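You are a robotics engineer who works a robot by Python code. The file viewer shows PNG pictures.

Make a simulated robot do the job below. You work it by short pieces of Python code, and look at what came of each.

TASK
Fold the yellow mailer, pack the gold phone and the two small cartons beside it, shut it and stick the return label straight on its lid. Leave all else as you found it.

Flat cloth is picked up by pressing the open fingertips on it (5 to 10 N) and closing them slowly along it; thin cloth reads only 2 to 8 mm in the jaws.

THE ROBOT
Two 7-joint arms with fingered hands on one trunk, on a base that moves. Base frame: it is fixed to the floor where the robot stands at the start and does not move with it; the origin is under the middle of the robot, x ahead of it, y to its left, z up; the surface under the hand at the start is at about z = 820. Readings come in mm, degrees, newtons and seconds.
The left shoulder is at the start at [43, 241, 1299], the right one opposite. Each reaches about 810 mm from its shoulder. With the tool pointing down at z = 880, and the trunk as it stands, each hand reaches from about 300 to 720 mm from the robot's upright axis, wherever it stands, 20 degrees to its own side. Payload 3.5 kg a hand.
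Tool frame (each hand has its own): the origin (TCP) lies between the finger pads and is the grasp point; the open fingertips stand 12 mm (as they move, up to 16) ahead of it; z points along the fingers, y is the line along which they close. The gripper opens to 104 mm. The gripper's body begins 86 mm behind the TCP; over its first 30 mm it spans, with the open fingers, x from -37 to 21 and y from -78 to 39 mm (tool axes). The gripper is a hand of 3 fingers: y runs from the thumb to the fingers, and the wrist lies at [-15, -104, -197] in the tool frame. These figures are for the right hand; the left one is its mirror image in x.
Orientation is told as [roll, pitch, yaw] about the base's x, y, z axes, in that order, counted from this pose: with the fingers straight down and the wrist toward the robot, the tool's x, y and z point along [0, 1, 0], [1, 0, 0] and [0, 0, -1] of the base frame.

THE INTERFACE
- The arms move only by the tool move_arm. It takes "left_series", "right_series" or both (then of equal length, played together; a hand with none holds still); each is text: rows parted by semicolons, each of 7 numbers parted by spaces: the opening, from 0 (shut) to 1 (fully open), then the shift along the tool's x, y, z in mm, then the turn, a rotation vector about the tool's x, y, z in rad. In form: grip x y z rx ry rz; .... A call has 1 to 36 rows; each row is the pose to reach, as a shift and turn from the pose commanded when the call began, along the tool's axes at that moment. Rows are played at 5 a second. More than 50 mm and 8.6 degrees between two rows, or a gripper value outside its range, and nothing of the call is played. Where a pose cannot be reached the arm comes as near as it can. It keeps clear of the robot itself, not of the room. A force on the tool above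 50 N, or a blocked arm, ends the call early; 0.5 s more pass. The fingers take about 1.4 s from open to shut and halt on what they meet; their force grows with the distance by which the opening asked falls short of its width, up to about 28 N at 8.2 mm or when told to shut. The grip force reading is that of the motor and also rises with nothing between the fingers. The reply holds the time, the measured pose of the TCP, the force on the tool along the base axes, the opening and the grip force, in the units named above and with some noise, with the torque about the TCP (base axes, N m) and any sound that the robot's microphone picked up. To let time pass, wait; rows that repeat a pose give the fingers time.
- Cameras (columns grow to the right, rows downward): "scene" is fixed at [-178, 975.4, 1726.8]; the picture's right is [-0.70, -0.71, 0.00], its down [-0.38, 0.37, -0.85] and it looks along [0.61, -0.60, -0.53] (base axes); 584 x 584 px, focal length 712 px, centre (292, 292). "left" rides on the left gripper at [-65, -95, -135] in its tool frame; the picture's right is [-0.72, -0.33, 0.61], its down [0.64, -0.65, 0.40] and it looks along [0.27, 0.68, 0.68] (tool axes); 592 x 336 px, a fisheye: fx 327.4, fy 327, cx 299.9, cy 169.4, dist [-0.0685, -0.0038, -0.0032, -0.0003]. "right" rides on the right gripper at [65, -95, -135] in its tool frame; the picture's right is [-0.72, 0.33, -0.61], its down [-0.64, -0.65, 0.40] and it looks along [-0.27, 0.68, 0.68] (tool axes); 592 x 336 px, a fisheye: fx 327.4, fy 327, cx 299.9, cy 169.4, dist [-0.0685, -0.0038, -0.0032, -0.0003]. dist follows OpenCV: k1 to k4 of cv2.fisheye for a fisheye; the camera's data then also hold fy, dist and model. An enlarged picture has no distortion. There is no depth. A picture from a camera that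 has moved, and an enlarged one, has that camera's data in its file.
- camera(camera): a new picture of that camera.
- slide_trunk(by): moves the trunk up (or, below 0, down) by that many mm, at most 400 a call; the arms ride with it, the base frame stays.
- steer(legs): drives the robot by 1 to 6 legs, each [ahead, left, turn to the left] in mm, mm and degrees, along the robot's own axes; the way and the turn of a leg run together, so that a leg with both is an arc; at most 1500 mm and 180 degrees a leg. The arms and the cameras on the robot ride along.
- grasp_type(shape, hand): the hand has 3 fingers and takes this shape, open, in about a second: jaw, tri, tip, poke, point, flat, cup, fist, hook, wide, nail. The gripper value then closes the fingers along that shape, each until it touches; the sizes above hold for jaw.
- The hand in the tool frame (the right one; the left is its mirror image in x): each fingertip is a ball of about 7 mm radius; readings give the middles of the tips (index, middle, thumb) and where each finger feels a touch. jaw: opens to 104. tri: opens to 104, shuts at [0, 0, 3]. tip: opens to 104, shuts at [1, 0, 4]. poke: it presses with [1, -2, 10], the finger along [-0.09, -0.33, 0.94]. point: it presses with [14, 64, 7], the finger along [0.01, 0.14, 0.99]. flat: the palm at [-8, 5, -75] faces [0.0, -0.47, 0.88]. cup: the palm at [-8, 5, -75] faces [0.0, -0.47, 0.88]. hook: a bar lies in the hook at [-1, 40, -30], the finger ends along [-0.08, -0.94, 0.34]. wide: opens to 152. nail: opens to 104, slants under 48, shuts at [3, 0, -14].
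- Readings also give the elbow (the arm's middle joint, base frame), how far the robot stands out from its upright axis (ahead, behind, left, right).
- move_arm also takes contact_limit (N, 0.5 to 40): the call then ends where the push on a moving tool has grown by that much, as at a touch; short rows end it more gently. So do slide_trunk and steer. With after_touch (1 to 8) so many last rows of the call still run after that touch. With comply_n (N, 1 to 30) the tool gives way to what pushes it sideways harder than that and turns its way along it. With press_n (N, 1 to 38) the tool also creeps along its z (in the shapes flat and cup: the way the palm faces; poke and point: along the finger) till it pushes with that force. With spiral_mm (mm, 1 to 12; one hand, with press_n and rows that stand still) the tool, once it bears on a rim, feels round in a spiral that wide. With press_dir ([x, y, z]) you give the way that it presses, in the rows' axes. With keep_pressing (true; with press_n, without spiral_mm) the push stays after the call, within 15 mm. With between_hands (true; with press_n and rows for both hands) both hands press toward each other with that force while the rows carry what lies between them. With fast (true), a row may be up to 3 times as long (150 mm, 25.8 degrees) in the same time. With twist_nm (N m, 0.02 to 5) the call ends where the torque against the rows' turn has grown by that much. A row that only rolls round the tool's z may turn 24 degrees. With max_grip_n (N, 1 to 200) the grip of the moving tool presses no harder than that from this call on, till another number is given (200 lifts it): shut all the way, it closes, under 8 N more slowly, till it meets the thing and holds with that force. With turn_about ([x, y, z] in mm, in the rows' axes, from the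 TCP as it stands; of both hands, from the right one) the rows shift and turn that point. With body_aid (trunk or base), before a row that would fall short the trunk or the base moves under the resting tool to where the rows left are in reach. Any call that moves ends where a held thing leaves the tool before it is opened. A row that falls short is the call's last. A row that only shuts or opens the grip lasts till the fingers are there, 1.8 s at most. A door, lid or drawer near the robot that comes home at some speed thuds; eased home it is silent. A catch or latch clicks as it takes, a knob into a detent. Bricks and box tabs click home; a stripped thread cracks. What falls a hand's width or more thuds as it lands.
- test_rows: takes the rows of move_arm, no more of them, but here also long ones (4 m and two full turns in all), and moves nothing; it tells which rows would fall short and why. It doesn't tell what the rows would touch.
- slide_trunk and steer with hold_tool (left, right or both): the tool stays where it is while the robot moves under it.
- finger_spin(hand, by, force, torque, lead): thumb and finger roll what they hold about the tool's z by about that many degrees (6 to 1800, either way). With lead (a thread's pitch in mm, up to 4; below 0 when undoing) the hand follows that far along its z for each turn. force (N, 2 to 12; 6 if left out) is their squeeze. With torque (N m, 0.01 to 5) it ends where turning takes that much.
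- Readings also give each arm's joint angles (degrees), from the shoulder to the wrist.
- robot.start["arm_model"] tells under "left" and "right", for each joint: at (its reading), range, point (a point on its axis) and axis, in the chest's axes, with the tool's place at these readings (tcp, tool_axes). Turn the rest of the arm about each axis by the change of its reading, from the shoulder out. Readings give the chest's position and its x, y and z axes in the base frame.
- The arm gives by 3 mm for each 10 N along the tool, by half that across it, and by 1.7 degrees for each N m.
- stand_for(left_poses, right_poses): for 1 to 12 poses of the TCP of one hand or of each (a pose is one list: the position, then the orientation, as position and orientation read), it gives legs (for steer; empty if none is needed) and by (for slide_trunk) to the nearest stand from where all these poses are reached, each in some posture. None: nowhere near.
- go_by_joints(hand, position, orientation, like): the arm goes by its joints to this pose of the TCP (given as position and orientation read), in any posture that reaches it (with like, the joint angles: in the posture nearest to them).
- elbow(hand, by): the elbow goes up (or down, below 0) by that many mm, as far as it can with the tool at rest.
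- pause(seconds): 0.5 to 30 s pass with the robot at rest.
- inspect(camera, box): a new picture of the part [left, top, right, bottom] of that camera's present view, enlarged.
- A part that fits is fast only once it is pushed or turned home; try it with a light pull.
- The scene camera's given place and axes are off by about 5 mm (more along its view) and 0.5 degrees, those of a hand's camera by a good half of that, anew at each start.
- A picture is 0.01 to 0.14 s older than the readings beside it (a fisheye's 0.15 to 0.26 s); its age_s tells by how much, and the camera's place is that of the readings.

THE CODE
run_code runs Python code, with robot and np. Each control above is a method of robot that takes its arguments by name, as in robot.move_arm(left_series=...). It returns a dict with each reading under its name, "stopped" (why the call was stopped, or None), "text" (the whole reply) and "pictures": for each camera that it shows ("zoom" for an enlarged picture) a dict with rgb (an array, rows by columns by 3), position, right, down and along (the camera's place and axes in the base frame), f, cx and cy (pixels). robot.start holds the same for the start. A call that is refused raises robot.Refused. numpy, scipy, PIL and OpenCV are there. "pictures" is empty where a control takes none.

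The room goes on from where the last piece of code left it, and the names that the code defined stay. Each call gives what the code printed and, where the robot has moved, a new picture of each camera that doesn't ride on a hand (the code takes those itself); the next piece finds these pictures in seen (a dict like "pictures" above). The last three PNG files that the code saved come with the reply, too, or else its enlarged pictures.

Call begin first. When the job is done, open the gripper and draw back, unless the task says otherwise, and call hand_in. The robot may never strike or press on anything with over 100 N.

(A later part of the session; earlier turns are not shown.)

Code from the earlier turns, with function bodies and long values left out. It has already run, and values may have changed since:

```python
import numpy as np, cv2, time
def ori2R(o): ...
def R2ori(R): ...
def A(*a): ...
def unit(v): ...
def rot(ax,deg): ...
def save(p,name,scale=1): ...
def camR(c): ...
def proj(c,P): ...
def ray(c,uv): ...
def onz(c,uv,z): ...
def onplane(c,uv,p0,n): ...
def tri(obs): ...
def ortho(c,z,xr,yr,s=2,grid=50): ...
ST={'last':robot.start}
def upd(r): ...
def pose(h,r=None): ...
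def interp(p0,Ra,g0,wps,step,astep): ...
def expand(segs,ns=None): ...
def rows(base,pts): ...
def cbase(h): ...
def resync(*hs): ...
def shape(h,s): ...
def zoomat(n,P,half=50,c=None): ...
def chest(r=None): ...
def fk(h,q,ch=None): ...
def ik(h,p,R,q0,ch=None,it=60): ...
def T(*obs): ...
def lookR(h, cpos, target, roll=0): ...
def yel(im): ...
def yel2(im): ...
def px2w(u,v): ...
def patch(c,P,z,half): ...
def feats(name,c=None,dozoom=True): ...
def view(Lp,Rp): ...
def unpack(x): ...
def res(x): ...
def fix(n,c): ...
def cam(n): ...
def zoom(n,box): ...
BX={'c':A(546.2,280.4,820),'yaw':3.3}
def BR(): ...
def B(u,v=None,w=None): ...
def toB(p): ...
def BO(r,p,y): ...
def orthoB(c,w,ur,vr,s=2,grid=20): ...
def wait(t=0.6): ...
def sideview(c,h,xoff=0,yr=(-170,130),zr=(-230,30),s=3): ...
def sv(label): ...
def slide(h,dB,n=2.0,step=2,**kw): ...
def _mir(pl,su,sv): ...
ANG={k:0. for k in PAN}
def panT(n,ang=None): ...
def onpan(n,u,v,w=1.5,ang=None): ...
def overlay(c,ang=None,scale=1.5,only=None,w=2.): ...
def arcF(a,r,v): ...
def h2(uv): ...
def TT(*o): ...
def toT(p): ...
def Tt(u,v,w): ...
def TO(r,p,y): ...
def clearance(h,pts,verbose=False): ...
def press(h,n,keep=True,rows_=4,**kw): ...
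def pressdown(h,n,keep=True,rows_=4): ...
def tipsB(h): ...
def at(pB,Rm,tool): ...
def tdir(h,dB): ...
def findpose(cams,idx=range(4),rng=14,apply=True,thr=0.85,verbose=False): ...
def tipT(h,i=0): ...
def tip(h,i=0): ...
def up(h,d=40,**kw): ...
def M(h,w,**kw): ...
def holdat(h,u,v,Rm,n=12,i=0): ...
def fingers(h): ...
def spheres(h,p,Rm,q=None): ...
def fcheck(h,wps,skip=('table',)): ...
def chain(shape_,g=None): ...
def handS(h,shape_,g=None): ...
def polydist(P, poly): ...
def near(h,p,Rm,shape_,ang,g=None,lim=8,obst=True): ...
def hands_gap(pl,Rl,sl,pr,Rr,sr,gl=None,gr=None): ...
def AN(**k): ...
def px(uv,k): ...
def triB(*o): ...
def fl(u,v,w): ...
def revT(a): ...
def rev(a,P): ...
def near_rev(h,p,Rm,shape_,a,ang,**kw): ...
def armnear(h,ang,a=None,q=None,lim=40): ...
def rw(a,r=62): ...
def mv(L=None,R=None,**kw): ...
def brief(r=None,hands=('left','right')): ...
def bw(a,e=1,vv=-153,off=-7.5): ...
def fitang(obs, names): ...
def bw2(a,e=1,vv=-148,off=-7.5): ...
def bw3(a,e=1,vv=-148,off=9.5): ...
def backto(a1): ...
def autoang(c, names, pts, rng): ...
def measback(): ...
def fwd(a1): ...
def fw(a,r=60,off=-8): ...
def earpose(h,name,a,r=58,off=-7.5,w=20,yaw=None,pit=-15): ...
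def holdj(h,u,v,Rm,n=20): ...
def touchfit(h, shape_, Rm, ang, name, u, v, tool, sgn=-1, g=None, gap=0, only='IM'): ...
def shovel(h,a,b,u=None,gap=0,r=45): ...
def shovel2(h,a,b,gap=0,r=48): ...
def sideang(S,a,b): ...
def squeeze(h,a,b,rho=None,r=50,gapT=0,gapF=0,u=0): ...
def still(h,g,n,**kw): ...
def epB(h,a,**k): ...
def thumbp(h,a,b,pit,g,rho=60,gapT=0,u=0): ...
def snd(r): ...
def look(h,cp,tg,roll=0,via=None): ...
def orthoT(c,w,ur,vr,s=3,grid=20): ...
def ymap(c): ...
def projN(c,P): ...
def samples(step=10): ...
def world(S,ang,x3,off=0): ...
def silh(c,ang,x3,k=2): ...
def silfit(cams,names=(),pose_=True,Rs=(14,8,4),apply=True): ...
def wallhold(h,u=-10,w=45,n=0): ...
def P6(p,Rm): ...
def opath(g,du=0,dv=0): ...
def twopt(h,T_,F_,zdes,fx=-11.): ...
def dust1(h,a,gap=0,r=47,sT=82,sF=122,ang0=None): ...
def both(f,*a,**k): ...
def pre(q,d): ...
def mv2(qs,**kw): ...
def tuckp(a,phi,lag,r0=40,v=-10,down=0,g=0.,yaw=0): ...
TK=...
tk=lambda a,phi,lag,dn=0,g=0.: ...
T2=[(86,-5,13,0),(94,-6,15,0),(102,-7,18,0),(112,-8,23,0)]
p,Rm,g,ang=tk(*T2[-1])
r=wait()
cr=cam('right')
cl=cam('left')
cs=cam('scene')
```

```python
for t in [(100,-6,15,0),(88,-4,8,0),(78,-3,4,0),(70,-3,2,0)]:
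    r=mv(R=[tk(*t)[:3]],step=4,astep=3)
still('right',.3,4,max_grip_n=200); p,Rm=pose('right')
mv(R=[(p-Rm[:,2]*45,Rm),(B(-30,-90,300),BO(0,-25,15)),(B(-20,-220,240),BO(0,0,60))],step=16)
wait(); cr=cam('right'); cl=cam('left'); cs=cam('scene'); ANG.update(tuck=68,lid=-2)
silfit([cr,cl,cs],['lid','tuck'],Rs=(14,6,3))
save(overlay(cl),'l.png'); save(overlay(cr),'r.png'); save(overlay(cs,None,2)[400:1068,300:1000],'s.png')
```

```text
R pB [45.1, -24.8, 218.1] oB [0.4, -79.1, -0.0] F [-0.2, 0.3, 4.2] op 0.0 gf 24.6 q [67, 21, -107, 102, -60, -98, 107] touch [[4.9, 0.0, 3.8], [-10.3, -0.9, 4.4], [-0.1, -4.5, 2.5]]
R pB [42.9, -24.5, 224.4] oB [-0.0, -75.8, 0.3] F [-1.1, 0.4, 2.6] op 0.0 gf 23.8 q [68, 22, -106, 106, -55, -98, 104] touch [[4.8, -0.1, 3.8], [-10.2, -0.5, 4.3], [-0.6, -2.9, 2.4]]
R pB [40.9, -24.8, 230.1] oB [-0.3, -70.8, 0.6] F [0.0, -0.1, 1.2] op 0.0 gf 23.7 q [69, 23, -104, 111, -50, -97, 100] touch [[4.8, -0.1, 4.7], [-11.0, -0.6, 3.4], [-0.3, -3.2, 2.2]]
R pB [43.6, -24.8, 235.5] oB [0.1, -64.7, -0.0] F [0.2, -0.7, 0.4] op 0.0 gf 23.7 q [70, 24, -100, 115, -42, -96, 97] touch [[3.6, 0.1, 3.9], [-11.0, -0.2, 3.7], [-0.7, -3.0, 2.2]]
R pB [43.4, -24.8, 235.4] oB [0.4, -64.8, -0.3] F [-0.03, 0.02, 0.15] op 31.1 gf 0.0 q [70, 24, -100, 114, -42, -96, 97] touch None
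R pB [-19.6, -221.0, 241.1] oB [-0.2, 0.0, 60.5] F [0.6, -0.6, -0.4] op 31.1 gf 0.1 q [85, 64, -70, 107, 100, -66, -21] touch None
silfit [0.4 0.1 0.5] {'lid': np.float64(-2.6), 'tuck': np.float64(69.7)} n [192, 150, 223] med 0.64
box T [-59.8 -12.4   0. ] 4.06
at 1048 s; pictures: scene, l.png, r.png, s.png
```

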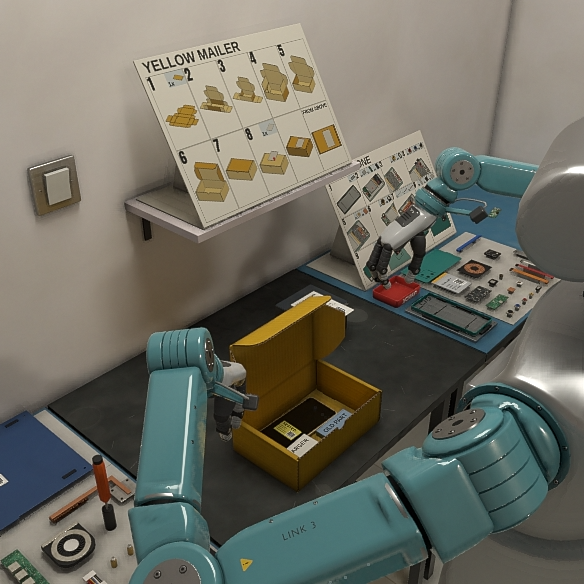

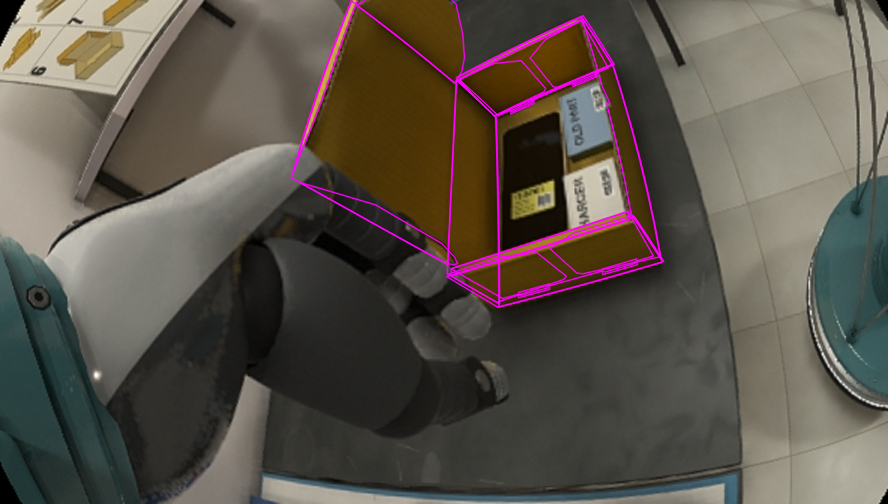

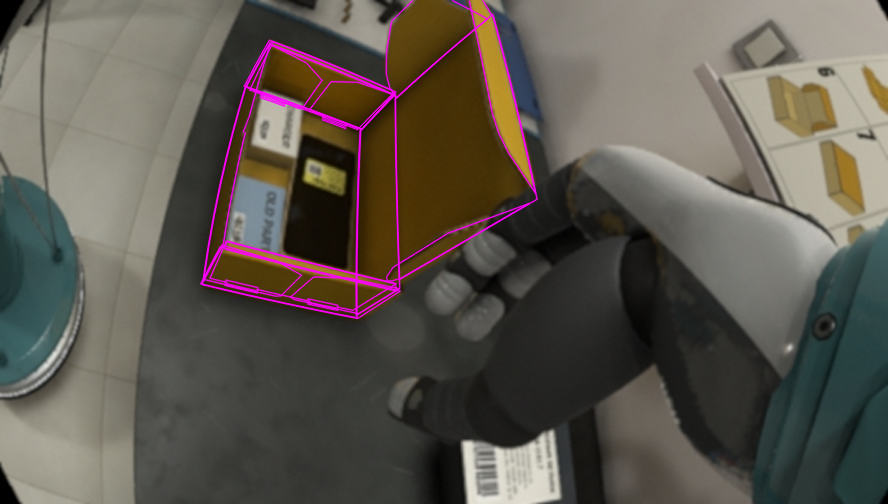

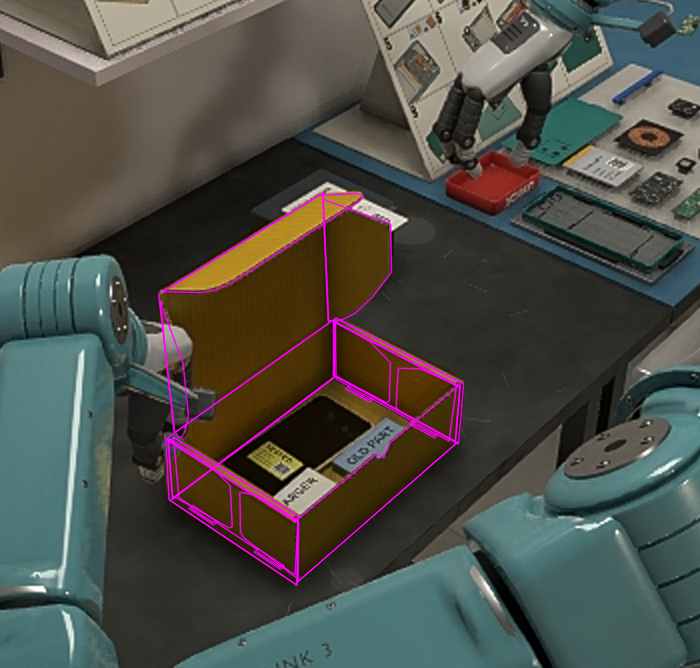

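```python
code='''
def dust2(h,phi,a,gapT=0,gapF=0,r=42,sT=None,sF=None):
    S='R' if h=='right' else 'L'; sv=-1 if h=='right' else 1; ang=AN(dustL=a,dustR=a,lid=phi+90-ANG['back'])
    if sT is None: sT=np.interp(phi,[0,10,55],[106,106,96])
    if sF is None: sF=np.interp(phi,[0,10,55],[124,124,114])
    T_=onpan('dust'+S,145.5+sT,sv*(105+r),-7-gapT,ang)
    F_=onpan('lid',145.5+sF,sv*np.interp(a,[60,97],[84,72]),-7.5-gapF,ang)
    k=np.radians(phi*.55)
    return twopt(h,T_,F_,(np.sin(k),-sv*.45,-np.cos(k)),fx=6.)+(ang,)
'''
open('lib10.py','a').write(code); exec(code)
D2=[(-4,61,10,9),(-4,61,2,2),(-3,72,0,1),(-2,85,0,0),(0,97,0,0),(8,97,0,0),(16,97,0,0),(24,97,0,0),(32,96,0,0),(40,95,0,0),(48,94,0,0),(55,93,0,0)]
for t in D2:
    p,Rm,g,ang=dust2('right',*t); pl,Rl,gl,al=dust2('left',*t)
    print(t,toB(p).round(0),R2ori(Rm).round(0),round(g,2),near('right',p,Rm,'jaw',ang,g=g,lim=6),hands_gap(pl,Rl,'jaw',p,Rm,'jaw',gl=gl,gr=g)[0],'wr',toB(p+Rm@A(-15,-104,-197)).round(0))
q=both(dust2,*D2[0])
for d in (90,60,40,20): print(d,near('right',q[1][0]-q[1][1][:,2]*d,q[1][1],'jaw',ANG,g=q[1][2],lim=8))
mv2([(pre(q[0],80),pre(q[1],80))]+[both(dust2,*t) for t in D2],test=True)
```

```text
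(-4, 61, 10, 9) [  82. -116.  190.] [ 18. -11.  50.] 0.58 {} 153 wr [  41. -265.  351.]
(-4, 61, 2, 2) [  76. -112.  191.] [ 18. -12.  48.] 0.51 {'I1:lid-': 5, 'I2:lid-': 3, 'I2t:lid-': 2, 'T2:dustR-': 4, 'T2t:dustR-': 1} 152 wr [  29. -264.  348.]
(-3, 72, 0, 1) [  70. -107.  191.] [ 20. -12.  43.] 0.51 {'I1:lid-': 5, 'I2:lid-': 3, 'I2t:lid-': 1, 'T2:dustR-': 3, 'T2t:dustR-': -1} 146 wr [  11. -256.  345.]
(-2, 85, 0, 0) [  66. -100.  191.] [ 20. -13.  38.] 0.5 {'I1:lid-': 4, 'I2:lid-': 2, 'I2t:lid-': 0, 'I1:tuck-': 6, 'T2:dustR-': 3, 'T2t:dustR-': -1} 138 wr [  -6. -248.  342.]
(0, 97, 0, 0) [ 61. -94. 190.] [ 21. -15.  34.] 0.48 {'I1:lid-': 4, 'I2:lid-': 2, 'I2t:lid-': 0, 'T2:dustR-': 4, 'T2t:dustR-': -1} 130 wr [ -25. -240.  336.]
(8, 97, 0, 0) [ 45. -94. 187.] [ 19. -22.  35.] 0.48 {'I1:lid-': 5, 'I2:lid-': 2, 'I2t:lid-': 0, 'T2:dustR-': 4, 'T2t:dustR-': -1} 130 wr [ -55. -245.  317.]
(16, 97, 0, 0) [ 29. -94. 180.] [ 16. -28.  37.] 0.48 {'I1:lid-': 5, 'I2:lid-': 2, 'I2t:lid-': 0, 'T2:dustR-': 4, 'T2t:dustR-': -1} 130 wr [ -82. -250.  294.]
(24, 97, 0, 0) [ 16. -94. 171.] [ 13. -35.  40.] 0.48 {'I1:lid-': 5, 'I2:lid-': 2, 'I2t:lid-': 0, 'T2:dustR-': 4, 'T2t:dustR-': -1} 130 wr [-105. -255.  267.]
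(32, 96, 0, 0) [  4. -95. 160.] [  9. -41.  44.] 0.49 {'I1:lid-': 6, 'I2:lid-': 2, 'I2t:lid-': 0, 'T2:dustR-': 4, 'T2t:dustR-': -1} 131 wr [-122. -261.  238.]
(40, 95, 0, 0) [ -6. -95. 147.] [  4. -46.  50.] 0.49 {'I1:lid-': 6, 'I2:lid-': 2, 'I2t:lid-': 0, 'T2:dustR-': 5, 'T2t:dustR-': -1} 131 wr [-135. -267.  208.]
(48, 94, 0, 0) [-14. -96. 134.] [ -3. -51.  57.] 0.49 {'I2:lid-': 2, 'I2t:lid-': 0, 'T2:dustR-': 5, 'T2t:dustR-': -1} 132 wr [-143. -273.  178.]
(55, 93, 0, 0) [-19. -96. 122.] [-10. -54.  65.] 0.49 {'I2:lid-': 2, 'I2t:lid-': 0, 'T2:dustR-': 5, 'T2t:dustR-': -1} 133 wr [-145. -278.  152.]
90 {}
60 {}
40 {}
20 {}
  [chk] left {} reach 481 ikerr 0.1 [ 27.  49. -54. 109.  34.  10.   5.]
  [chk] right {} reach 495 ikerr 0.2 [ 29.  54. -55. 106.  20.  17.  23.]
every row is in reach
left fingertips at the last pose, as now bent (base frame): [[462.0, 348.0, 949.0], [475.0, 360.0, 951.0], [458.0, 365.0, 930.0]]
right fingertips at the last pose, as now bent (base frame): [[478.0, 185.0, 958.0], [492.0, 175.0, 960.0], [471.0, 156.0, 921.0]]
at 1048 s; pictures: scene
```

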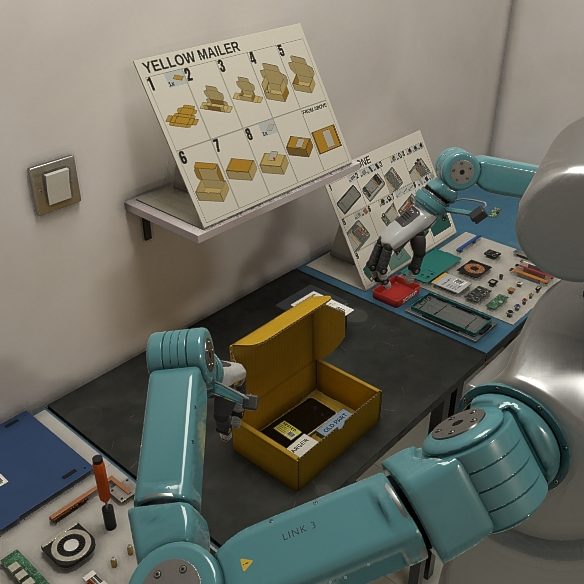

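```python
q=both(dust2,*D2[0])
mv(L=[(B(20,220,280),q[0][1],q[0][2]),pre(q[0],85)],R=[(B(20,-220,280),q[1][1],q[1][2]),pre(q[1],85)],step=16)
wait(1.2)
r=mv2([(pre(q[0],40),pre(q[1],40)),q],step=8,contact_limit=2.5,max_grip_n=200)
assert not r['stopped']
r=mv2([both(dust2,*t) for t in D2[1:5]],step=4,astep=3)
r=wait(); brief(r); cr=cam('right'); cl=cam('left'); cs=cam('scene'); ANG.update(dustL=93,dustR=93,lid=1.5)
silfit([cr,cl,cs],['lid'],Rs=(8,3))
save(overlay(cl),'l.png'); save(overlay(cr),'r.png'); print(tipsB('left'),tipsB('right'))
```

```text
L pB [89.8, 144.8, 271.3] oB [-17.5, -10.7, -46.4] F [-0.6, -0.4, -0.5] op 62.8 gf 0.0 q [73, 34, -45, 80, 88, -71, -7] touch None
R pB [90.4, -143.8, 271.3] oB [17.5, -10.6, 46.5] F [-0.4, -0.2, -0.2] op 58.9 gf 0.2 q [86, 42, -69, 75, 110, -62, -18] touch None
L pB [79.9, 117.4, 190.2] oB [-17.5, -10.7, -46.4] F [-0.2, -0.1, 0.3] op 62.8 gf 0.1 q [64, 32, -47, 83, 83, -63, -8] touch None
R pB [82.6, -116.2, 189.3] oB [17.2, -10.6, 46.4] F [0.0, 0.1, -1.1] op 58.9 gf 0.0 q [79, 41, -72, 78, 106, -52, -18] touch None
L pB [58.3, 95.7, 190.8] oB [-20.9, -15.1, -29.8] F [-0.1, 1.3, 0.4] op 50.1 gf 0.0 q [56, 37, -48, 102, 62, -53, 23] touch [None, None, [-3.0, -29.8, 6.2]]
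R pB [60.7, -94.8, 191.1] oB [21.2, -14.9, 29.9] F [-0.3, -2.5, -1.6] op 51.1 gf 0.1 q [78, 49, -79, 99, 82, -34, 20] touch [None, None, [3.9, -29.8, 6.0]]
L pB [58.3, 95.9, 190.6] oB [-20.9, -15.0, -29.8] F [0.82, 2.12, -0.29] op 49.9 gf 0.0 q [56, 37, -48, 102, 62, -53, 23] touch [None, None, [-4.2, -30.0, 5.9]]
R pB [60.9, -94.7, 191.0] oB [21.2, -14.9, 29.9] F [0.34, -2.09, -0.75] op 50.4 gf 0.1 q [78, 49, -79, 98, 83, -34, 20] touch [None, None, [4.9, -29.6, 5.3]]
silfit [-0.5 -1.9 -0.1] {'lid': np.float64(3.1)} n [118, 119, 225] med 0.96
box T [-60.3 -14.3   0. ] 3.95
[[ 82.3  76.  196.8]
 [ 91.8  89.9 191.3]
 [ 29.9 112.4 179.5]] [[  85.5  -71.2  198.7]
 [  94.6  -83.5  192.5]
 [  33.  -106.8  179.6]]
at 1059 s; pictures: scene, l.png, r.png
```

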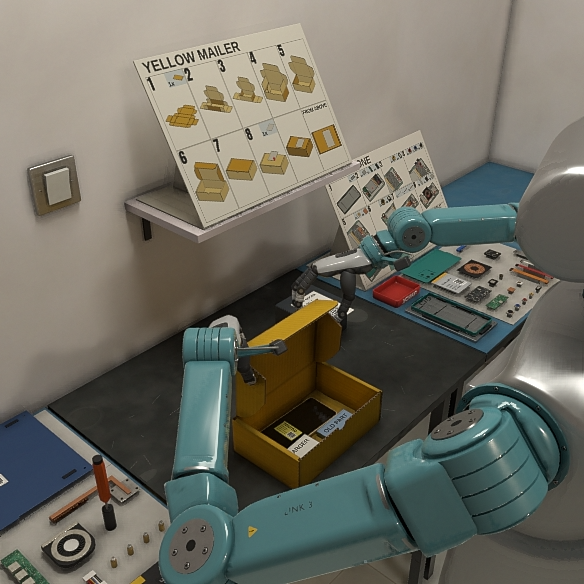

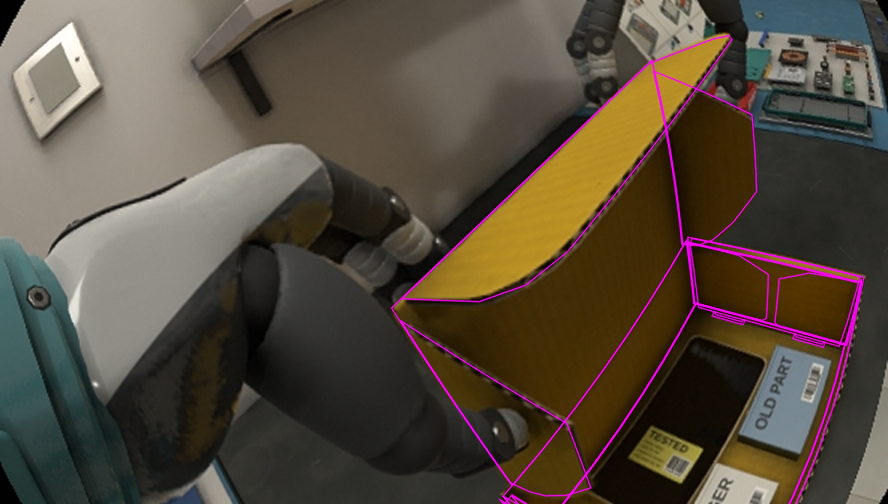

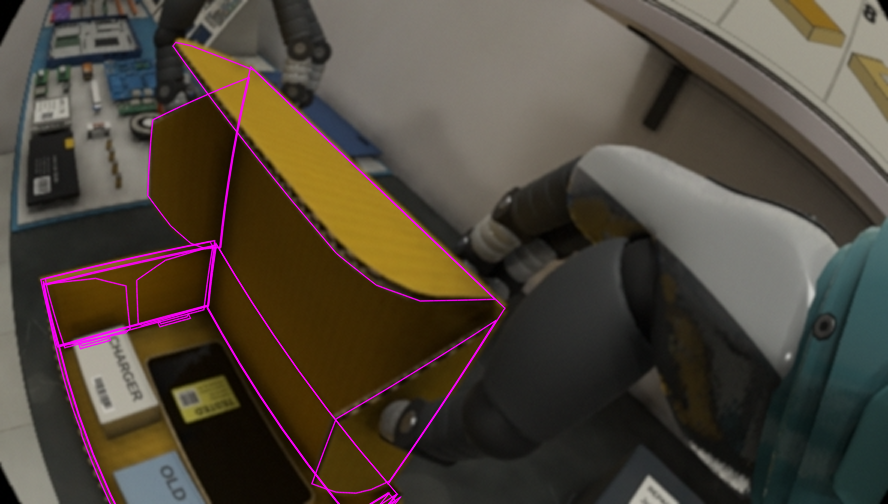

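```python
BX['c']=B(0,1.7,0)
for t in D2[5:9]:
    r=mv2([both(dust2,*t)],step=4,astep=3)
    if max(np.linalg.norm(r[h+'_contact_force']) for h in ('left','right'))>8: break
r=wait(); brief(r); cr=cam('right'); cl=cam('left'); cs=cam('scene'); ANG.update(lid=32)
silfit([cr,cl,cs],['lid'],Rs=(14,8,3),apply=False)
save(overlay(cl),'l.png'); save(overlay(cr),'r.png'); save(zoomat('scene',B(0,0,100),170),'z.png')
```

```text
L pB [43.5, 97.2, 187.1] oB [-18.9, -21.7, -31.1] F [0.1, 0.7, 0.0] op 49.6 gf 0.1 q [50, 40, -46, 109, 56, -47, 24] touch [None, None, [-5.4, -29.1, 6.9]]
R pB [43.2, -93.1, 187.2] oB [18.8, -21.6, 31.2] F [0.4, -0.8, -0.3] op 50.1 gf 0.0 q [74, 54, -79, 106, 70, -26, 26] touch [None, None, [5.1, -29.0, 6.0]]
L pB [27.8, 95.2, 179.7] oB [-16.3, -28.3, -32.9] F [0.4, 0.6, 0.5] op 50.9 gf 0.0 q [43, 42, -45, 114, 49, -39, 24] touch [[-8.8, 27.4, 5.2], None, [-4.2, -29.7, 6.9]]
R pB [29.3, -94.2, 180.0] oB [16.1, -28.1, 33.3] F [0.3, -1.6, 1.1] op 50.1 gf 0.0 q [67, 57, -76, 112, 57, -20, 31] touch [[8.1, 27.1, 3.5], None, [3.8, -30.0, 6.9]]
L pB [14.6, 97.1, 172.6] oB [-13.1, -34.4, -35.6] F [1.1, 1.1, 1.4] op 50.3 gf 0.1 q [37, 44, -44, 117, 43, -32, 22] touch [[-8.8, 27.6, 4.0], None, [-4.4, -30.5, 6.5]]
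R pB [15.7, -95.3, 173.5] oB [13.3, -34.5, 35.9] F [1.0, -0.9, 1.6] op 50.8 gf 0.2 q [57, 58, -69, 114, 44, -14, 34] touch [[10.1, 26.5, 3.5], None, [4.8, -29.7, 6.3]]
L pB [1.7, 96.2, 160.2] oB [-9.0, -40.6, -40.1] F [1.7, 0.9, 2.0] op 50.2 gf 0.0 q [31, 46, -44, 118, 39, -21, 18] touch [[-9.4, 26.3, 3.7], None, [-4.2, -29.4, 5.8]]
R pB [4.6, -96.2, 159.9] oB [9.0, -40.5, 40.2] F [1.7, -0.7, 0.7] op 49.9 gf 0.1 q [47, 58, -63, 115, 36, -7, 33] touch [[10.2, 26.5, 3.9], None, [5.2, -30.1, 5.8]]
L pB [2.4, 95.2, 161.0] oB [-9.0, -40.6, -40.1] F [-0.23, 1.61, 1.16] op 49.9 gf 0.0 q [31, 46, -44, 118, 39, -22, 18] touch [[-9.6, 26.5, 4.0], None, [-3.9, -29.7, 6.5]]
R pB [4.6, -96.2, 160.1] oB [9.1, -40.5, 40.2] F [0.77, -1.13, 0.66] op 49.8 gf 0.1 q [47, 58, -63, 115, 36, -7, 33] touch [[10.5, 26.3, 3.6], None, [4.7, -30.1, 7.4]]
silfit [-3.2 -2.2  0.3] {'lid': np.float64(30.3)} n [120, 118, 153] med 0.65
at 1066 s; pictures: scene, l.png, r.png, z.png
```

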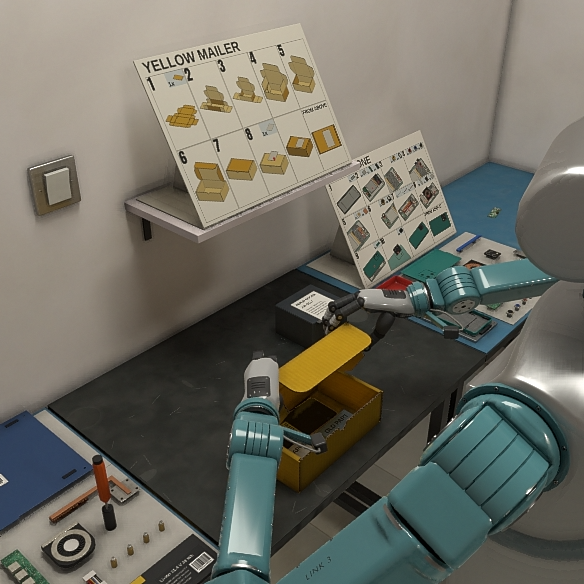

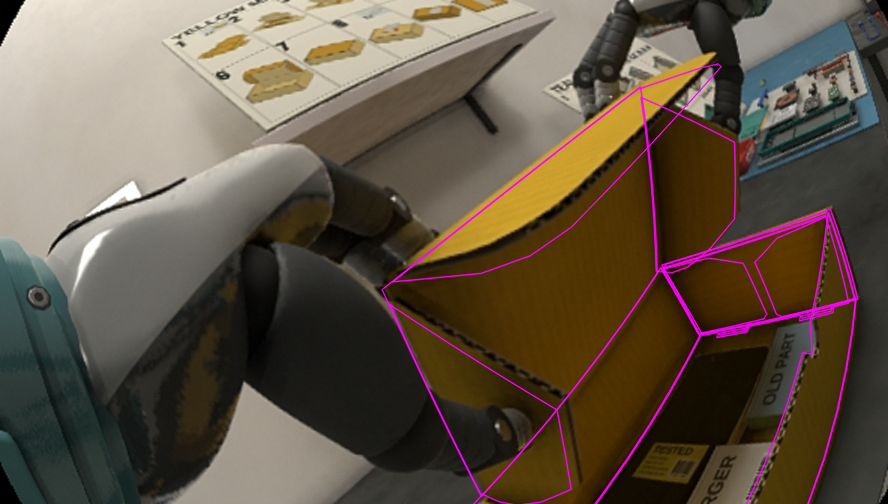

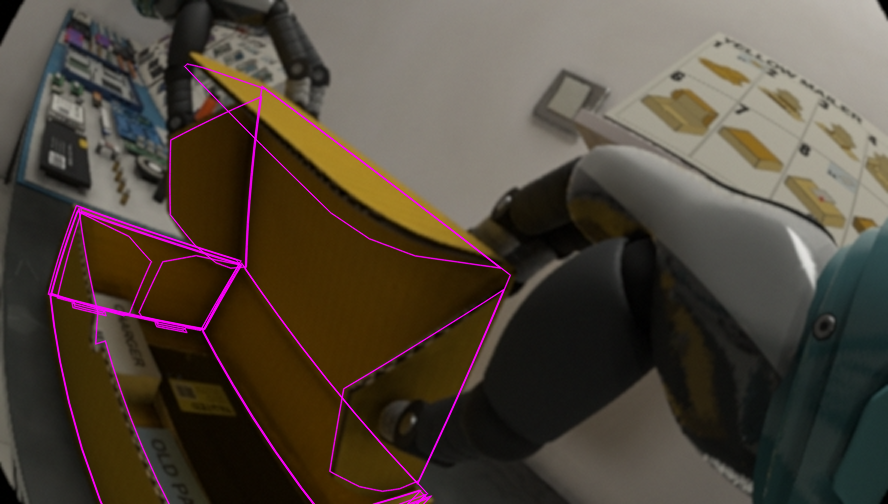

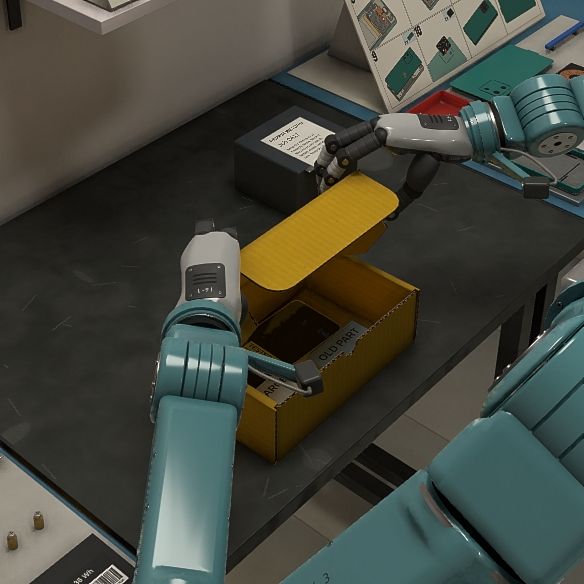

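```python
ANG['tuck']=62
for t in [(37,96,0,0),(42,95,0,0),(46,95,0,0)]:
    r=mv2([both(dust2,*t)],step=3,astep=3)
    if max(np.linalg.norm(r[h+'_contact_force']) for h in ('left','right'))>7: break
r=wait(); brief(r)
save(zoomat('left',B(35,-107,75),60),'l.png'); save(zoomat('right',B(35,107,75),60),'r.png')
```

```text
L pB [-5.0, 96.5, 153.4] oB [-6.0, -44.1, -43.1] F [0.1, 0.1, 1.7] op 49.7 gf 0.1 q [28, 46, -45, 117, 38, -15, 15] touch [[-11.1, 27.5, 4.7], None, [-3.7, -29.4, 6.4]]
R pB [-2.0, -94.9, 152.1] oB [5.8, -44.1, 43.3] F [0.6, -1.1, -0.2] op 50.5 gf 0.1 q [39, 58, -58, 114, 31, -3, 31] touch [[9.9, 26.9, 3.9], None, [5.7, -29.8, 6.2]]
L pB [-8.6, 98.3, 146.0] oB [-2.4, -47.5, -46.9] F [0.6, 1.4, 1.5] op 49.6 gf 0.1 q [26, 47, -46, 116, 36, -8, 13] touch [[-9.6, 26.9, 5.1], None, [-4.0, -28.6, 5.9]]
R pB [-7.2, -96.2, 144.6] oB [2.3, -47.3, 47.0] F [0.3, -0.4, 0.1] op 50.1 gf 0.1 q [35, 57, -56, 113, 28, 2, 28] touch [[9.7, 27.2, 4.9], None, [4.9, -29.2, 7.3]]
L pB [-14.0, 96.6, 138.5] oB [1.1, -49.7, -50.5] F [0.5, 1.3, 1.1] op 49.9 gf 0.0 q [26, 48, -48, 114, 34, -3, 11] touch [[-9.0, 27.1, 4.1], None, [-5.3, -29.5, 7.2]]
R pB [-11.4, -96.7, 137.9] oB [-0.9, -49.5, 50.4] F [-0.3, -1.1, -0.4] op 50.2 gf 0.1 q [32, 56, -56, 112, 26, 6, 25] touch [[8.5, 27.2, 4.5], None, [5.1, -29.3, 5.7]]
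L pB [-13.9, 96.5, 138.4] oB [1.0, -49.6, -50.5] F [0.29, 0.97, 0.74] op 50.3 gf 0.1 q [26, 48, -48, 114, 34, -3, 11] touch [[-8.9, 27.2, 4.3], None, [-3.9, -29.7, 6.9]]
R pB [-11.7, -97.0, 138.3] oB [-0.9, -49.5, 50.4] F [-0.08, -1.07, 1.27] op 49.8 gf 0.0 q [32, 56, -55, 112, 27, 6, 25] touch [[9.3, 27.1, 4.9], None, [5.3, -30.0, 7.6]]
at 1070 s; pictures: scene, l.png, r.png
```

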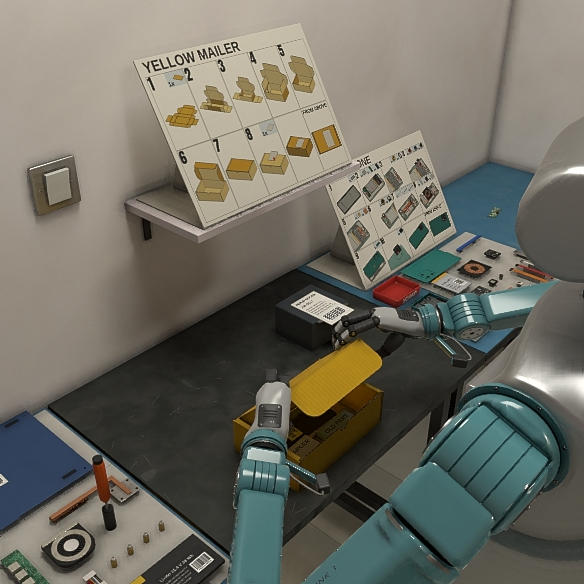

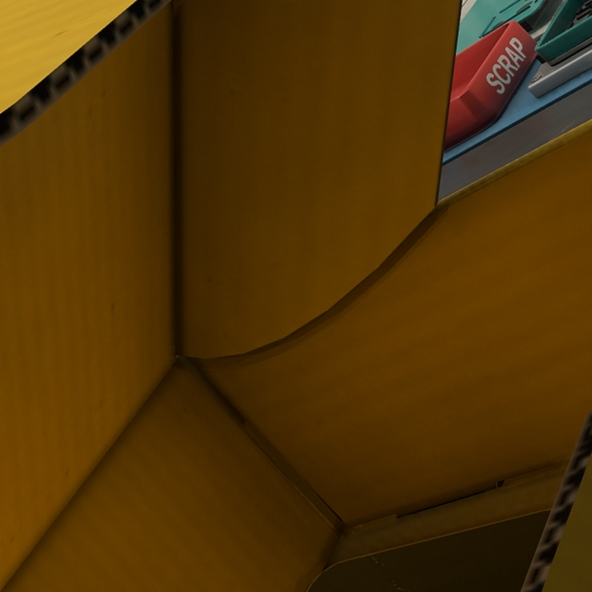

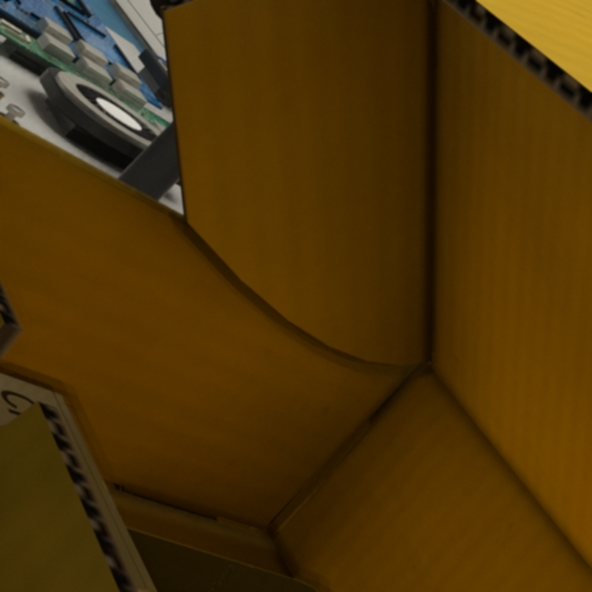

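```python
BX['c']=B(-3,0,0)
S2=[both(dust2,52,93),both(dust2,57,90,3,0,r=38,sT=100),both(dust2,62,88,6,0,r=32,sT=104),both(dust2,68,88,6,0,r=24,sT=106)]
for q in S2:
    print([near(h,x[0],x[1],'jaw',x[3],g=x[2],lim=4) for h,x in zip(('left','right'),q)],toB(q[1][0]).round(0),R2ori(q[1][1]).round(0),round(q[1][2],2))
mv2(S2,test=True)
```

```text
[{'I2:lid-': 2, 'I2t:lid-': 0, 'T2t:dustL-': -1}, {'I2:lid-': 2, 'I2t:lid-': 0, 'T2t:dustR-': -1}] [-17. -96. 127.] [ -7. -53.  61.] 0.49
[{'I2:lid-': 3, 'I2t:lid-': 0, 'T2t:dustL-': 2}, {'I2:lid-': 3, 'I2t:lid-': 0, 'T2t:dustR-': 2}] [-21. -99. 122.] [-14. -49.  69.] 0.48
[{'I2:lid-': 3, 'I2t:lid-': 0}, {'I2:lid-': 3, 'I2t:lid-': 0}] [ -25. -101.  117.] [-20. -44.  75.] 0.45
[{'I2:lid-': 4, 'I2t:lid-': 0}, {'I2:lid-': 4, 'I2t:lid-': 0}] [ -28. -101.  111.] [-27. -40.  82.] 0.39
  [chk] left {} reach 374 ikerr 0.0 [ 38.  54. -64. 115.  26.  -0.   4.]
  [chk] right {} reach 384 ikerr 0.1 [ 42.  60. -70. 112.  13.   8.  21.]
every row is in reach
left fingertips at the last pose, as now bent (base frame): [[452.0, 335.0, 947.0], [466.0, 344.0, 953.0], [442.0, 388.0, 908.0]]
right fingertips at the last pose, as now bent (base frame): [[464.0, 190.0, 947.0], [478.0, 183.0, 953.0], [461.0, 137.0, 909.0]]
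at 1070 s; pictures: scene
```

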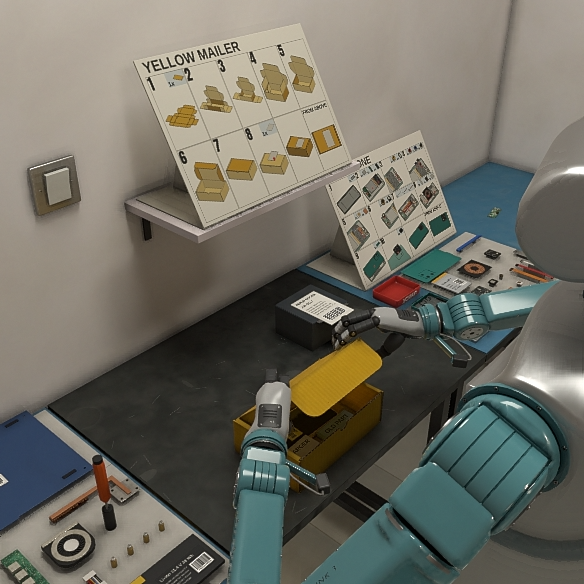

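```python
r=mv2(S2,step=3,astep=3); r=wait(1); brief(r)
nb=BR()@A(np.cos(np.radians(60)),0,np.sin(np.radians(60)))
q=S2[-1]
for d in (12,26):
    r=mv(L=(q[0][0]+nb*d+BR()@A(0,d*.3,0),q[0][1]),R=(q[1][0]+nb*d-BR()@A(0,d*.3,0),q[1][1]),step=3); r=wait(1); brief(r)
cr=cam('right'); cl=cam('left'); cs=cam('scene'); ANG.update(lid=58,dustL=89,dustR=89)
silfit([cr,cl,cs],['lid','tuck'],Rs=(24,14,8,3))
save(overlay(cl),'l.png'); save(overlay(cr),'r.png')
```

```text
L pB [-29.1, 102.2, 111.3] oB [27.0, -39.7, -77.8] F [0.9, 0.3, 1.4] op 40.6 gf 0.1 q [37, 54, -64, 115, 26, -1, 4] touch [[-10.9, 24.5, 5.4], None, None]
R pB [-27.0, -101.4, 111.1] oB [-26.8, -39.7, 78.1] F [1.0, 0.4, 1.5] op 41.6 gf 0.1 q [43, 61, -70, 112, 13, 9, 21] touch [[9.9, 23.7, 6.5], None, None]
L pB [-29.4, 101.7, 111.7] oB [26.9, -39.7, -77.6] F [0.8, 0.26, 0.94] op 40.5 gf 0.0 q [37, 54, -64, 115, 26, -1, 4] touch [[-9.8, 23.8, 5.7], None, None]
R pB [-27.0, -101.1, 111.3] oB [-26.8, -39.8, 78.1] F [0.63, -0.27, 0.46] op 41.5 gf 0.0 q [43, 61, -70, 112, 13, 9, 21] touch [[9.9, 22.7, 5.8], None, None]
L pB [-23.2, 105.9, 120.7] oB [27.0, -39.6, -77.9] F [1.1, -0.3, 0.3] op 40.6 gf 0.1 q [40, 55, -65, 115, 27, -1, 5] touch None
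R pB [-20.7, -104.8, 121.7] oB [-26.8, -39.8, 78.1] F [-0.3, 0.3, -0.6] op 42.2 gf 0.1 q [46, 62, -72, 112, 13, 9, 23] touch None
L pB [-23.2, 105.9, 120.7] oB [27.0, -39.7, -77.7] F [0.13, 0.3, 0.25] op 40.6 gf 0.1 q [40, 55, -65, 115, 27, -1, 5] touch [[-11.8, 24.3, 5.3], None, None]
R pB [-20.7, -104.8, 121.8] oB [-26.8, -39.8, 78.1] F [0.19, -0.1, 0.01] op 42.2 gf 0.2 q [46, 62, -72, 112, 13, 9, 23] touch None
L pB [-17.3, 110.1, 133.7] oB [26.9, -39.6, -77.9] F [0.1, -0.2, 0.5] op 40.6 gf 0.0 q [44, 57, -67, 116, 28, -1, 6] touch None
R pB [-14.7, -109.3, 134.0] oB [-26.8, -39.7, 78.1] F [0.0, 0.4, -0.4] op 42.2 gf 0.1 q [50, 63, -74, 112, 13, 9, 26] touch None
L pB [-17.4, 110.2, 133.6] oB [26.9, -39.6, -77.9] F [0.14, 0.2, -0.2] op 40.6 gf 0.0 q [44, 57, -67, 116, 28, -1, 6] touch None
R pB [-14.7, -109.2, 133.8] oB [-26.8, -39.7, 78.1] F [0.02, 0.12, 0.06] op 42.2 gf 0.2 q [50, 63, -74, 112, 13, 9, 26] touch None
silfit [-1.3 -1.2  0.4] {'lid': np.float64(57.3), 'tuck': np.float64(67.9)} n [119, 102, 104] med 0.81
box T [-64.6 -13.8   0. ] 4.32
at 1080 s; pictures: scene, l.png, r.png
```

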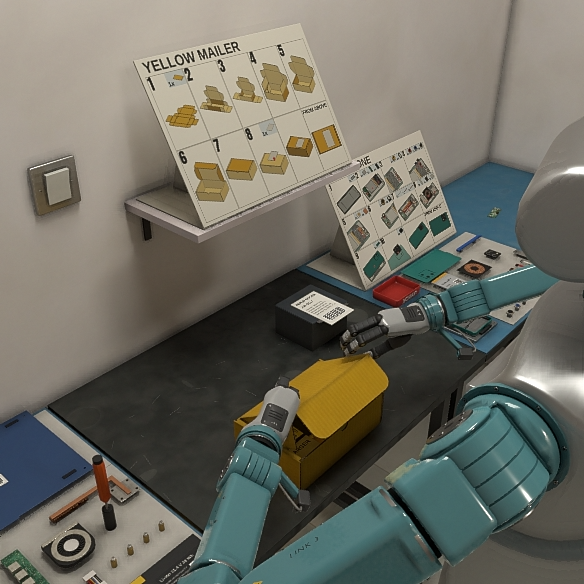

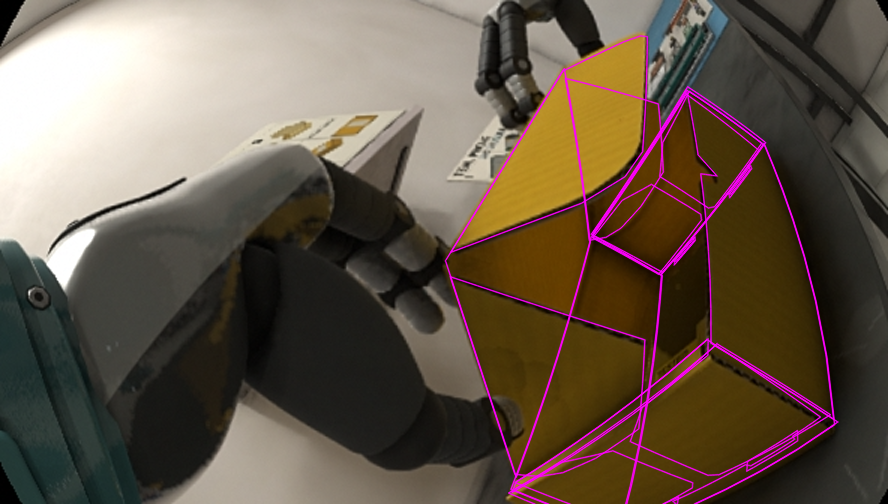

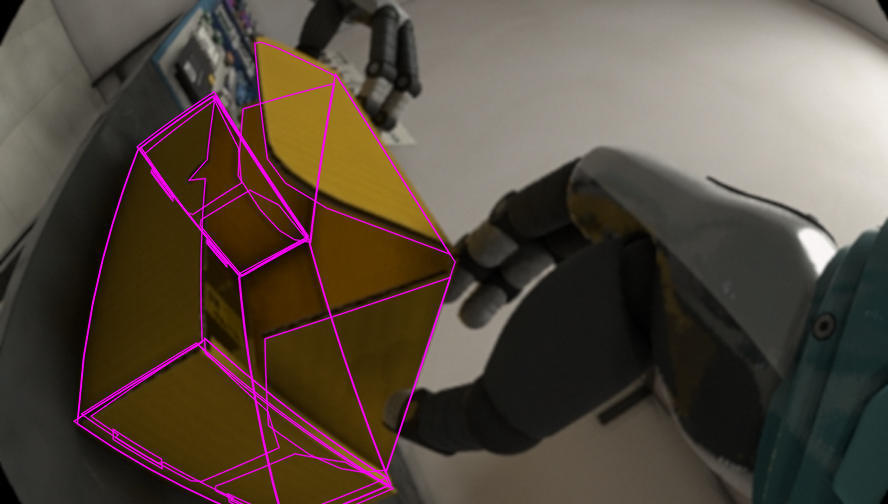

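```python
code='''
def st3(phi,a,gapT=0,gapF=0,r=42,sF=100,v0=-12,dv=12):
    ang=AN(tuck=a,lid=phi+90-ANG['back'])
    T_=onpan('tuck',290+r,v0,-7-gapT,ang); F_=onpan('lid',145.5+sF,v0+dv,-7.5-gapF,ang)
    return twopt('right',T_,F_,(.5,.12,-.85),fx=-2.5)+(ang,)
'''
open('lib10.py','a').write(code); exec(code)
ANG.update(tuck=63,dustL=89,dustR=89)
S3=[(55,63,10,12),(55,65,1,5),(56,78,0,3),(56,92,0,2),(57,104,0,1),(58,114,0,0),(62,113,0,0,40),(66,110,0,0,36),(70,106,0,0,30)]
for t in S3:
    p,Rm,g,ang=st3(*t); print(t,toB(p).round(0),R2ori(Rm).round(0),round(g,2),near('right',p,Rm,'jaw',ang,g=g,lim=8),'tip',onpan('tuck',356,0,0,ang).round(0),'wr',toB(p+Rm@A(-15,-104,-197)).round(0))
Rs_=BO(0,0,-60)
for u in (92,96,100): print(u,near('left',B(u,10,58),Rs_,'jaw',ANG,g=0,lim=10))
q=st3(*S3[5]); print(hands_gap(B(96,10,58),Rs_,'jaw',q[0],q[1],'jaw',gl=0,gr=q[2]))
q=st3(*S3[0])
mv(L=[(B(0,170,190),Rs_,0),(B(110,60,160),Rs_,0),(B(100,10,58),Rs_,0)],test=True)
mv(R=[(B(-30,-150,190),pose('right')[1]),pre(q,70)]+[st3(*t)[:3] for t in S3],test=True)
```

```text
(55, 63, 10, 12) [-41.  -5. 154.] [ 4.  2. 13.] 0.77 {} tip [-101.    0.  126.] wr [-132.  -48.  353.]
(55, 65, 1, 5) [-41.  -5. 146.] [ 3.  0. 14.] 0.69 {'I2t:lid-': 5, 'M2t:lid-': 5, 'T2:tuck-': 8, 'T2t:tuck-': 1} tip [-100.    0.  124.] wr [-139.  -48.  342.]
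(56, 78, 0, 3) [-41.  -5. 138.] [ 3. -7. 15.] 0.63 {'I2:lid-': 7, 'I2t:lid-': 2, 'M2t:lid-': 4, 'T2:tuck-': 6, 'T2t:tuck-': 0} tip [-92.   0. 109.] wr [-160.  -51.  321.]
(56, 92, 0, 2) [-38.  -5. 134.] [  2. -13.  16.] 0.58 {'I2:lid-': 6, 'I2t:lid-': 1, 'M2t:lid-': 3, 'T2:tuck-': 6, 'T2t:tuck-': 0} tip [-80.   0.  99.] wr [-176.  -54.  303.]
(57, 104, 0, 1) [-36.  -5. 129.] [  1. -19.  17.] 0.52 {'I2:lid-': 4, 'I2t:lid-': 0, 'M2t:lid-': 2, 'T2:tuck-': 6, 'T2t:tuck-': 0} tip [-68.   0.  90.] wr [-190.  -58.  282.]
(58, 114, 0, 0) [-34.  -5. 125.] [ -0. -24.  19.] 0.46 {'I2:lid-': 3, 'I2t:lid-': -1, 'M2:lid-': 7, 'M2t:lid-': 1, 'T2:tuck-': 6, 'T2t:tuck-': 0} tip [-57.   0.  84.] wr [-200.  -63.  263.]
(62, 113, 0, 0, 40) [-38.  -5. 118.] [ -0. -26.  19.] 0.46 {'I2:lid-': 4, 'I2t:lid-': -1, 'M2:lid-': 7, 'M2t:lid-': 1, 'T2:tuck-': 6, 'T2t:tuck-': 0} tip [-59.   0.  75.] wr [-207.  -64.  251.]
(66, 110, 0, 0, 36) [-41.  -5. 112.] [ -0. -25.  19.] 0.45 {'I2:lid-': 4, 'I2t:lid-': -1, 'M2:lid-': 7, 'M2t:lid-': 1, 'T2:tuck-': 6, 'T2t:tuck-': 0} tip [-62.   0.  66.] wr [-210.  -64.  247.]
(70, 106, 0, 0, 30) [-44.  -5. 108.] [ -0. -23.  19.] 0.44 {'I2:lid-': 4, 'I2t:lid-': -1, 'M2:lid-': 7, 'M2t:lid-': 1, 'T2:tuck-': 5, 'T2t:tuck-': 0} tip [-66.   0.  57.] wr [-207.  -62.  249.]
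92 {'I1:back-': 7, 'I2:back-': 6, 'I2t:back-': 6, 'T1:back-': -1, 'T2:back-': 2, 'T2t:back-': 4, 'I1:lid-': 9, 'T1:lid-': 0, 'T2:lid-': 4, 'T2:lid+': 9}
96 {'I2t:back-': 10, 'T1:back-': 3, 'T2:back-': 6, 'T2t:back-': 8, 'T1:lid-': 4, 'T2:lid-': 7}
100 {'T1:back-': 7, 'T2:back-': 10, 'T1:lid-': 8}
(26, 'cam', 'I0')
  [chk] left {} reach 534 ikerr 0.1 [  84.   11. -100.   59.   96.  -37.  -16.]
every row is in reach
left fingertips at the last pose, as now bent (base frame): [[592.0, 255.0, 875.0], [606.0, 265.0, 875.0], [565.0, 305.0, 876.0]]
  [chk] right {} reach 360 ikerr 0.3 [ 68.  30. -97. 126.  -2. -83.  88.]
every row is in reach
right fingertips at the last pose, as now bent (base frame): [[463.0, 268.0, 935.0], [469.0, 252.0, 935.0], [415.0, 245.0, 914.0]]
at 1080 s; pictures: scene
```

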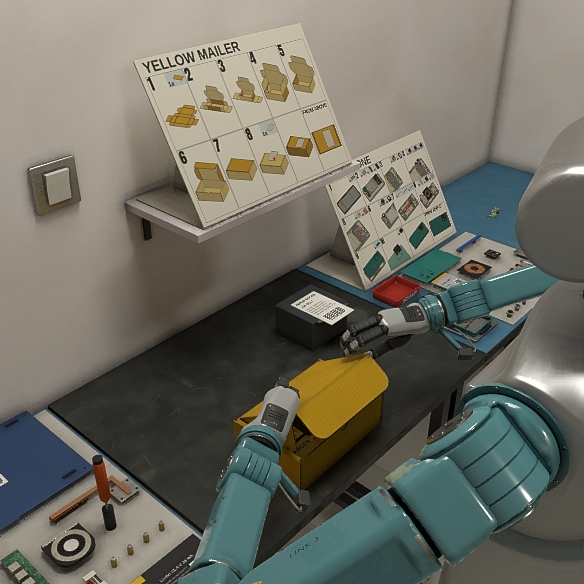

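```python
Rs_=BO(0,0,-78); pL=B(91,5,58)
print(near('left',pL,Rs_,'jaw',ANG,g=0,lim=6))
for t in S3[::2]:
    q=st3(*t); print(hands_gap(pL,Rs_,'jaw',q[0],q[1],'jaw',gl=0,gr=q[2]))
mv(L=[(B(0,170,190),Rs_,0),(B(110,60,160),Rs_,0),(B(104,5,58),Rs_,0),(pL,Rs_,0)],test=True)
```

```text
{'I1:back-': 2, 'I2:back-': 2, 'I2t:back-': 2, 'T1:back-': 2, 'T2:back-': 4, 'T2t:back-': 5, 'I1:lid-': 3, 'T1:lid-': 3, 'T2:lid-': 6}
(47, 'palm', 'M1')
(50, 'cam', 'I0')
(51, 'cam', 'I0')
(55, 'cam', 'I0')
(60, 'cam', 'I0')
  [chk] left {} reach 567 ikerr 0.2 [  97.   -0. -137.   47.  -12.   36.  110.]
every row is in reach
left fingertips at the last pose, as now bent (base frame): [[574.0, 248.0, 875.0], [591.0, 252.0, 875.0], [564.0, 303.0, 876.0]]
at 1080 s; pictures: scene
```

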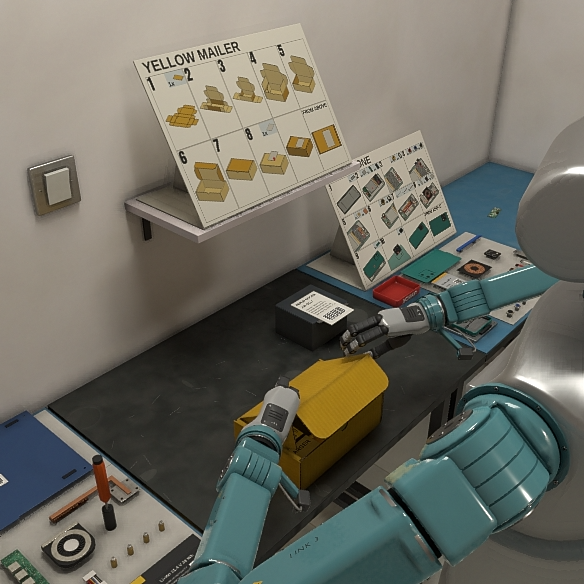

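```python
pl,Rl=pose('left'); pr,Rr=pose('right')
wl=[(pl+BR()@A(5,25,35),Rl),(B(0,150,200),BO(-5,-35,-42)),(B(0,180,215),BO(0,-10,-55))]
wr=[(pr+BR()@A(5,-25,35),Rr),(B(0,-150,200),BO(5,-35,42)),(B(-30,-170,215),BO(0,-10,50))]
mv(L=wl,R=wr,step=12,astep=5)
for h in ('left','right'):
    e=ST['last'][h+'_elbow']; print(h,e)
r=upd(robot.elbow(hand='right',by=-120)); resync(); brief(r,('right',))
mv(L=[(B(110,60,160),Rs_,0),(B(104,5,58),Rs_,0),(pL,Rs_,0)],test=True)
wait(); cr=cam('right'); cl=cam('left'); cs=cam('scene')
silfit([cr,cl,cs],['lid','tuck'],Rs=(14,8,3))
save(overlay(cl),'l.png'); save(overlay(cr),'r.png'); save(overlay(cs,None,2)[500:1168,300:1000],'s.png')
```

```text
L pB [-1.9, 181.4, 214.8] oB [-0.3, -9.9, -55.0] F [-0.3, 0.1, -0.4] op 40.5 gf 0.0 q [75, 59, -67, 115, 83, -52, 0] touch None
R pB [-29.8, -172.0, 216.3] oB [0.2, -10.0, 50.1] F [-0.6, -0.5, 0.2] op 42.2 gf 0.1 q [95, 68, -91, 121, 88, -41, 1] touch None
left [196.0, 754.1, 1170.2]
right [218.0, -240.6, 1223.8]
R pB [-29.7, -171.9, 216.4] oB [0.3, -10.2, 50.2] F [0.9, 0.1, -0.5] op 42.2 gf 0.1 q [46, 55, -31, 120, 76, -68, -4] touch None
  [chk] left {} reach 567 ikerr 0.3 [ 74.   6. -75.  47.  92. -56. -47.]
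every row is in reach
left fingertips at the last pose, as now bent (base frame): [[577.0, 247.0, 874.0], [594.0, 252.0, 874.0], [567.0, 302.0, 876.0]]
silfit [-0.9  2.   0.1] {'lid': np.float64(57.8), 'tuck': np.float64(61.4)} n [138, 130, 149] med 0.67
box T [-65.5 -11.9   0. ] 4.46
at 1087 s; pictures: scene, l.png, r.png, s.png
```

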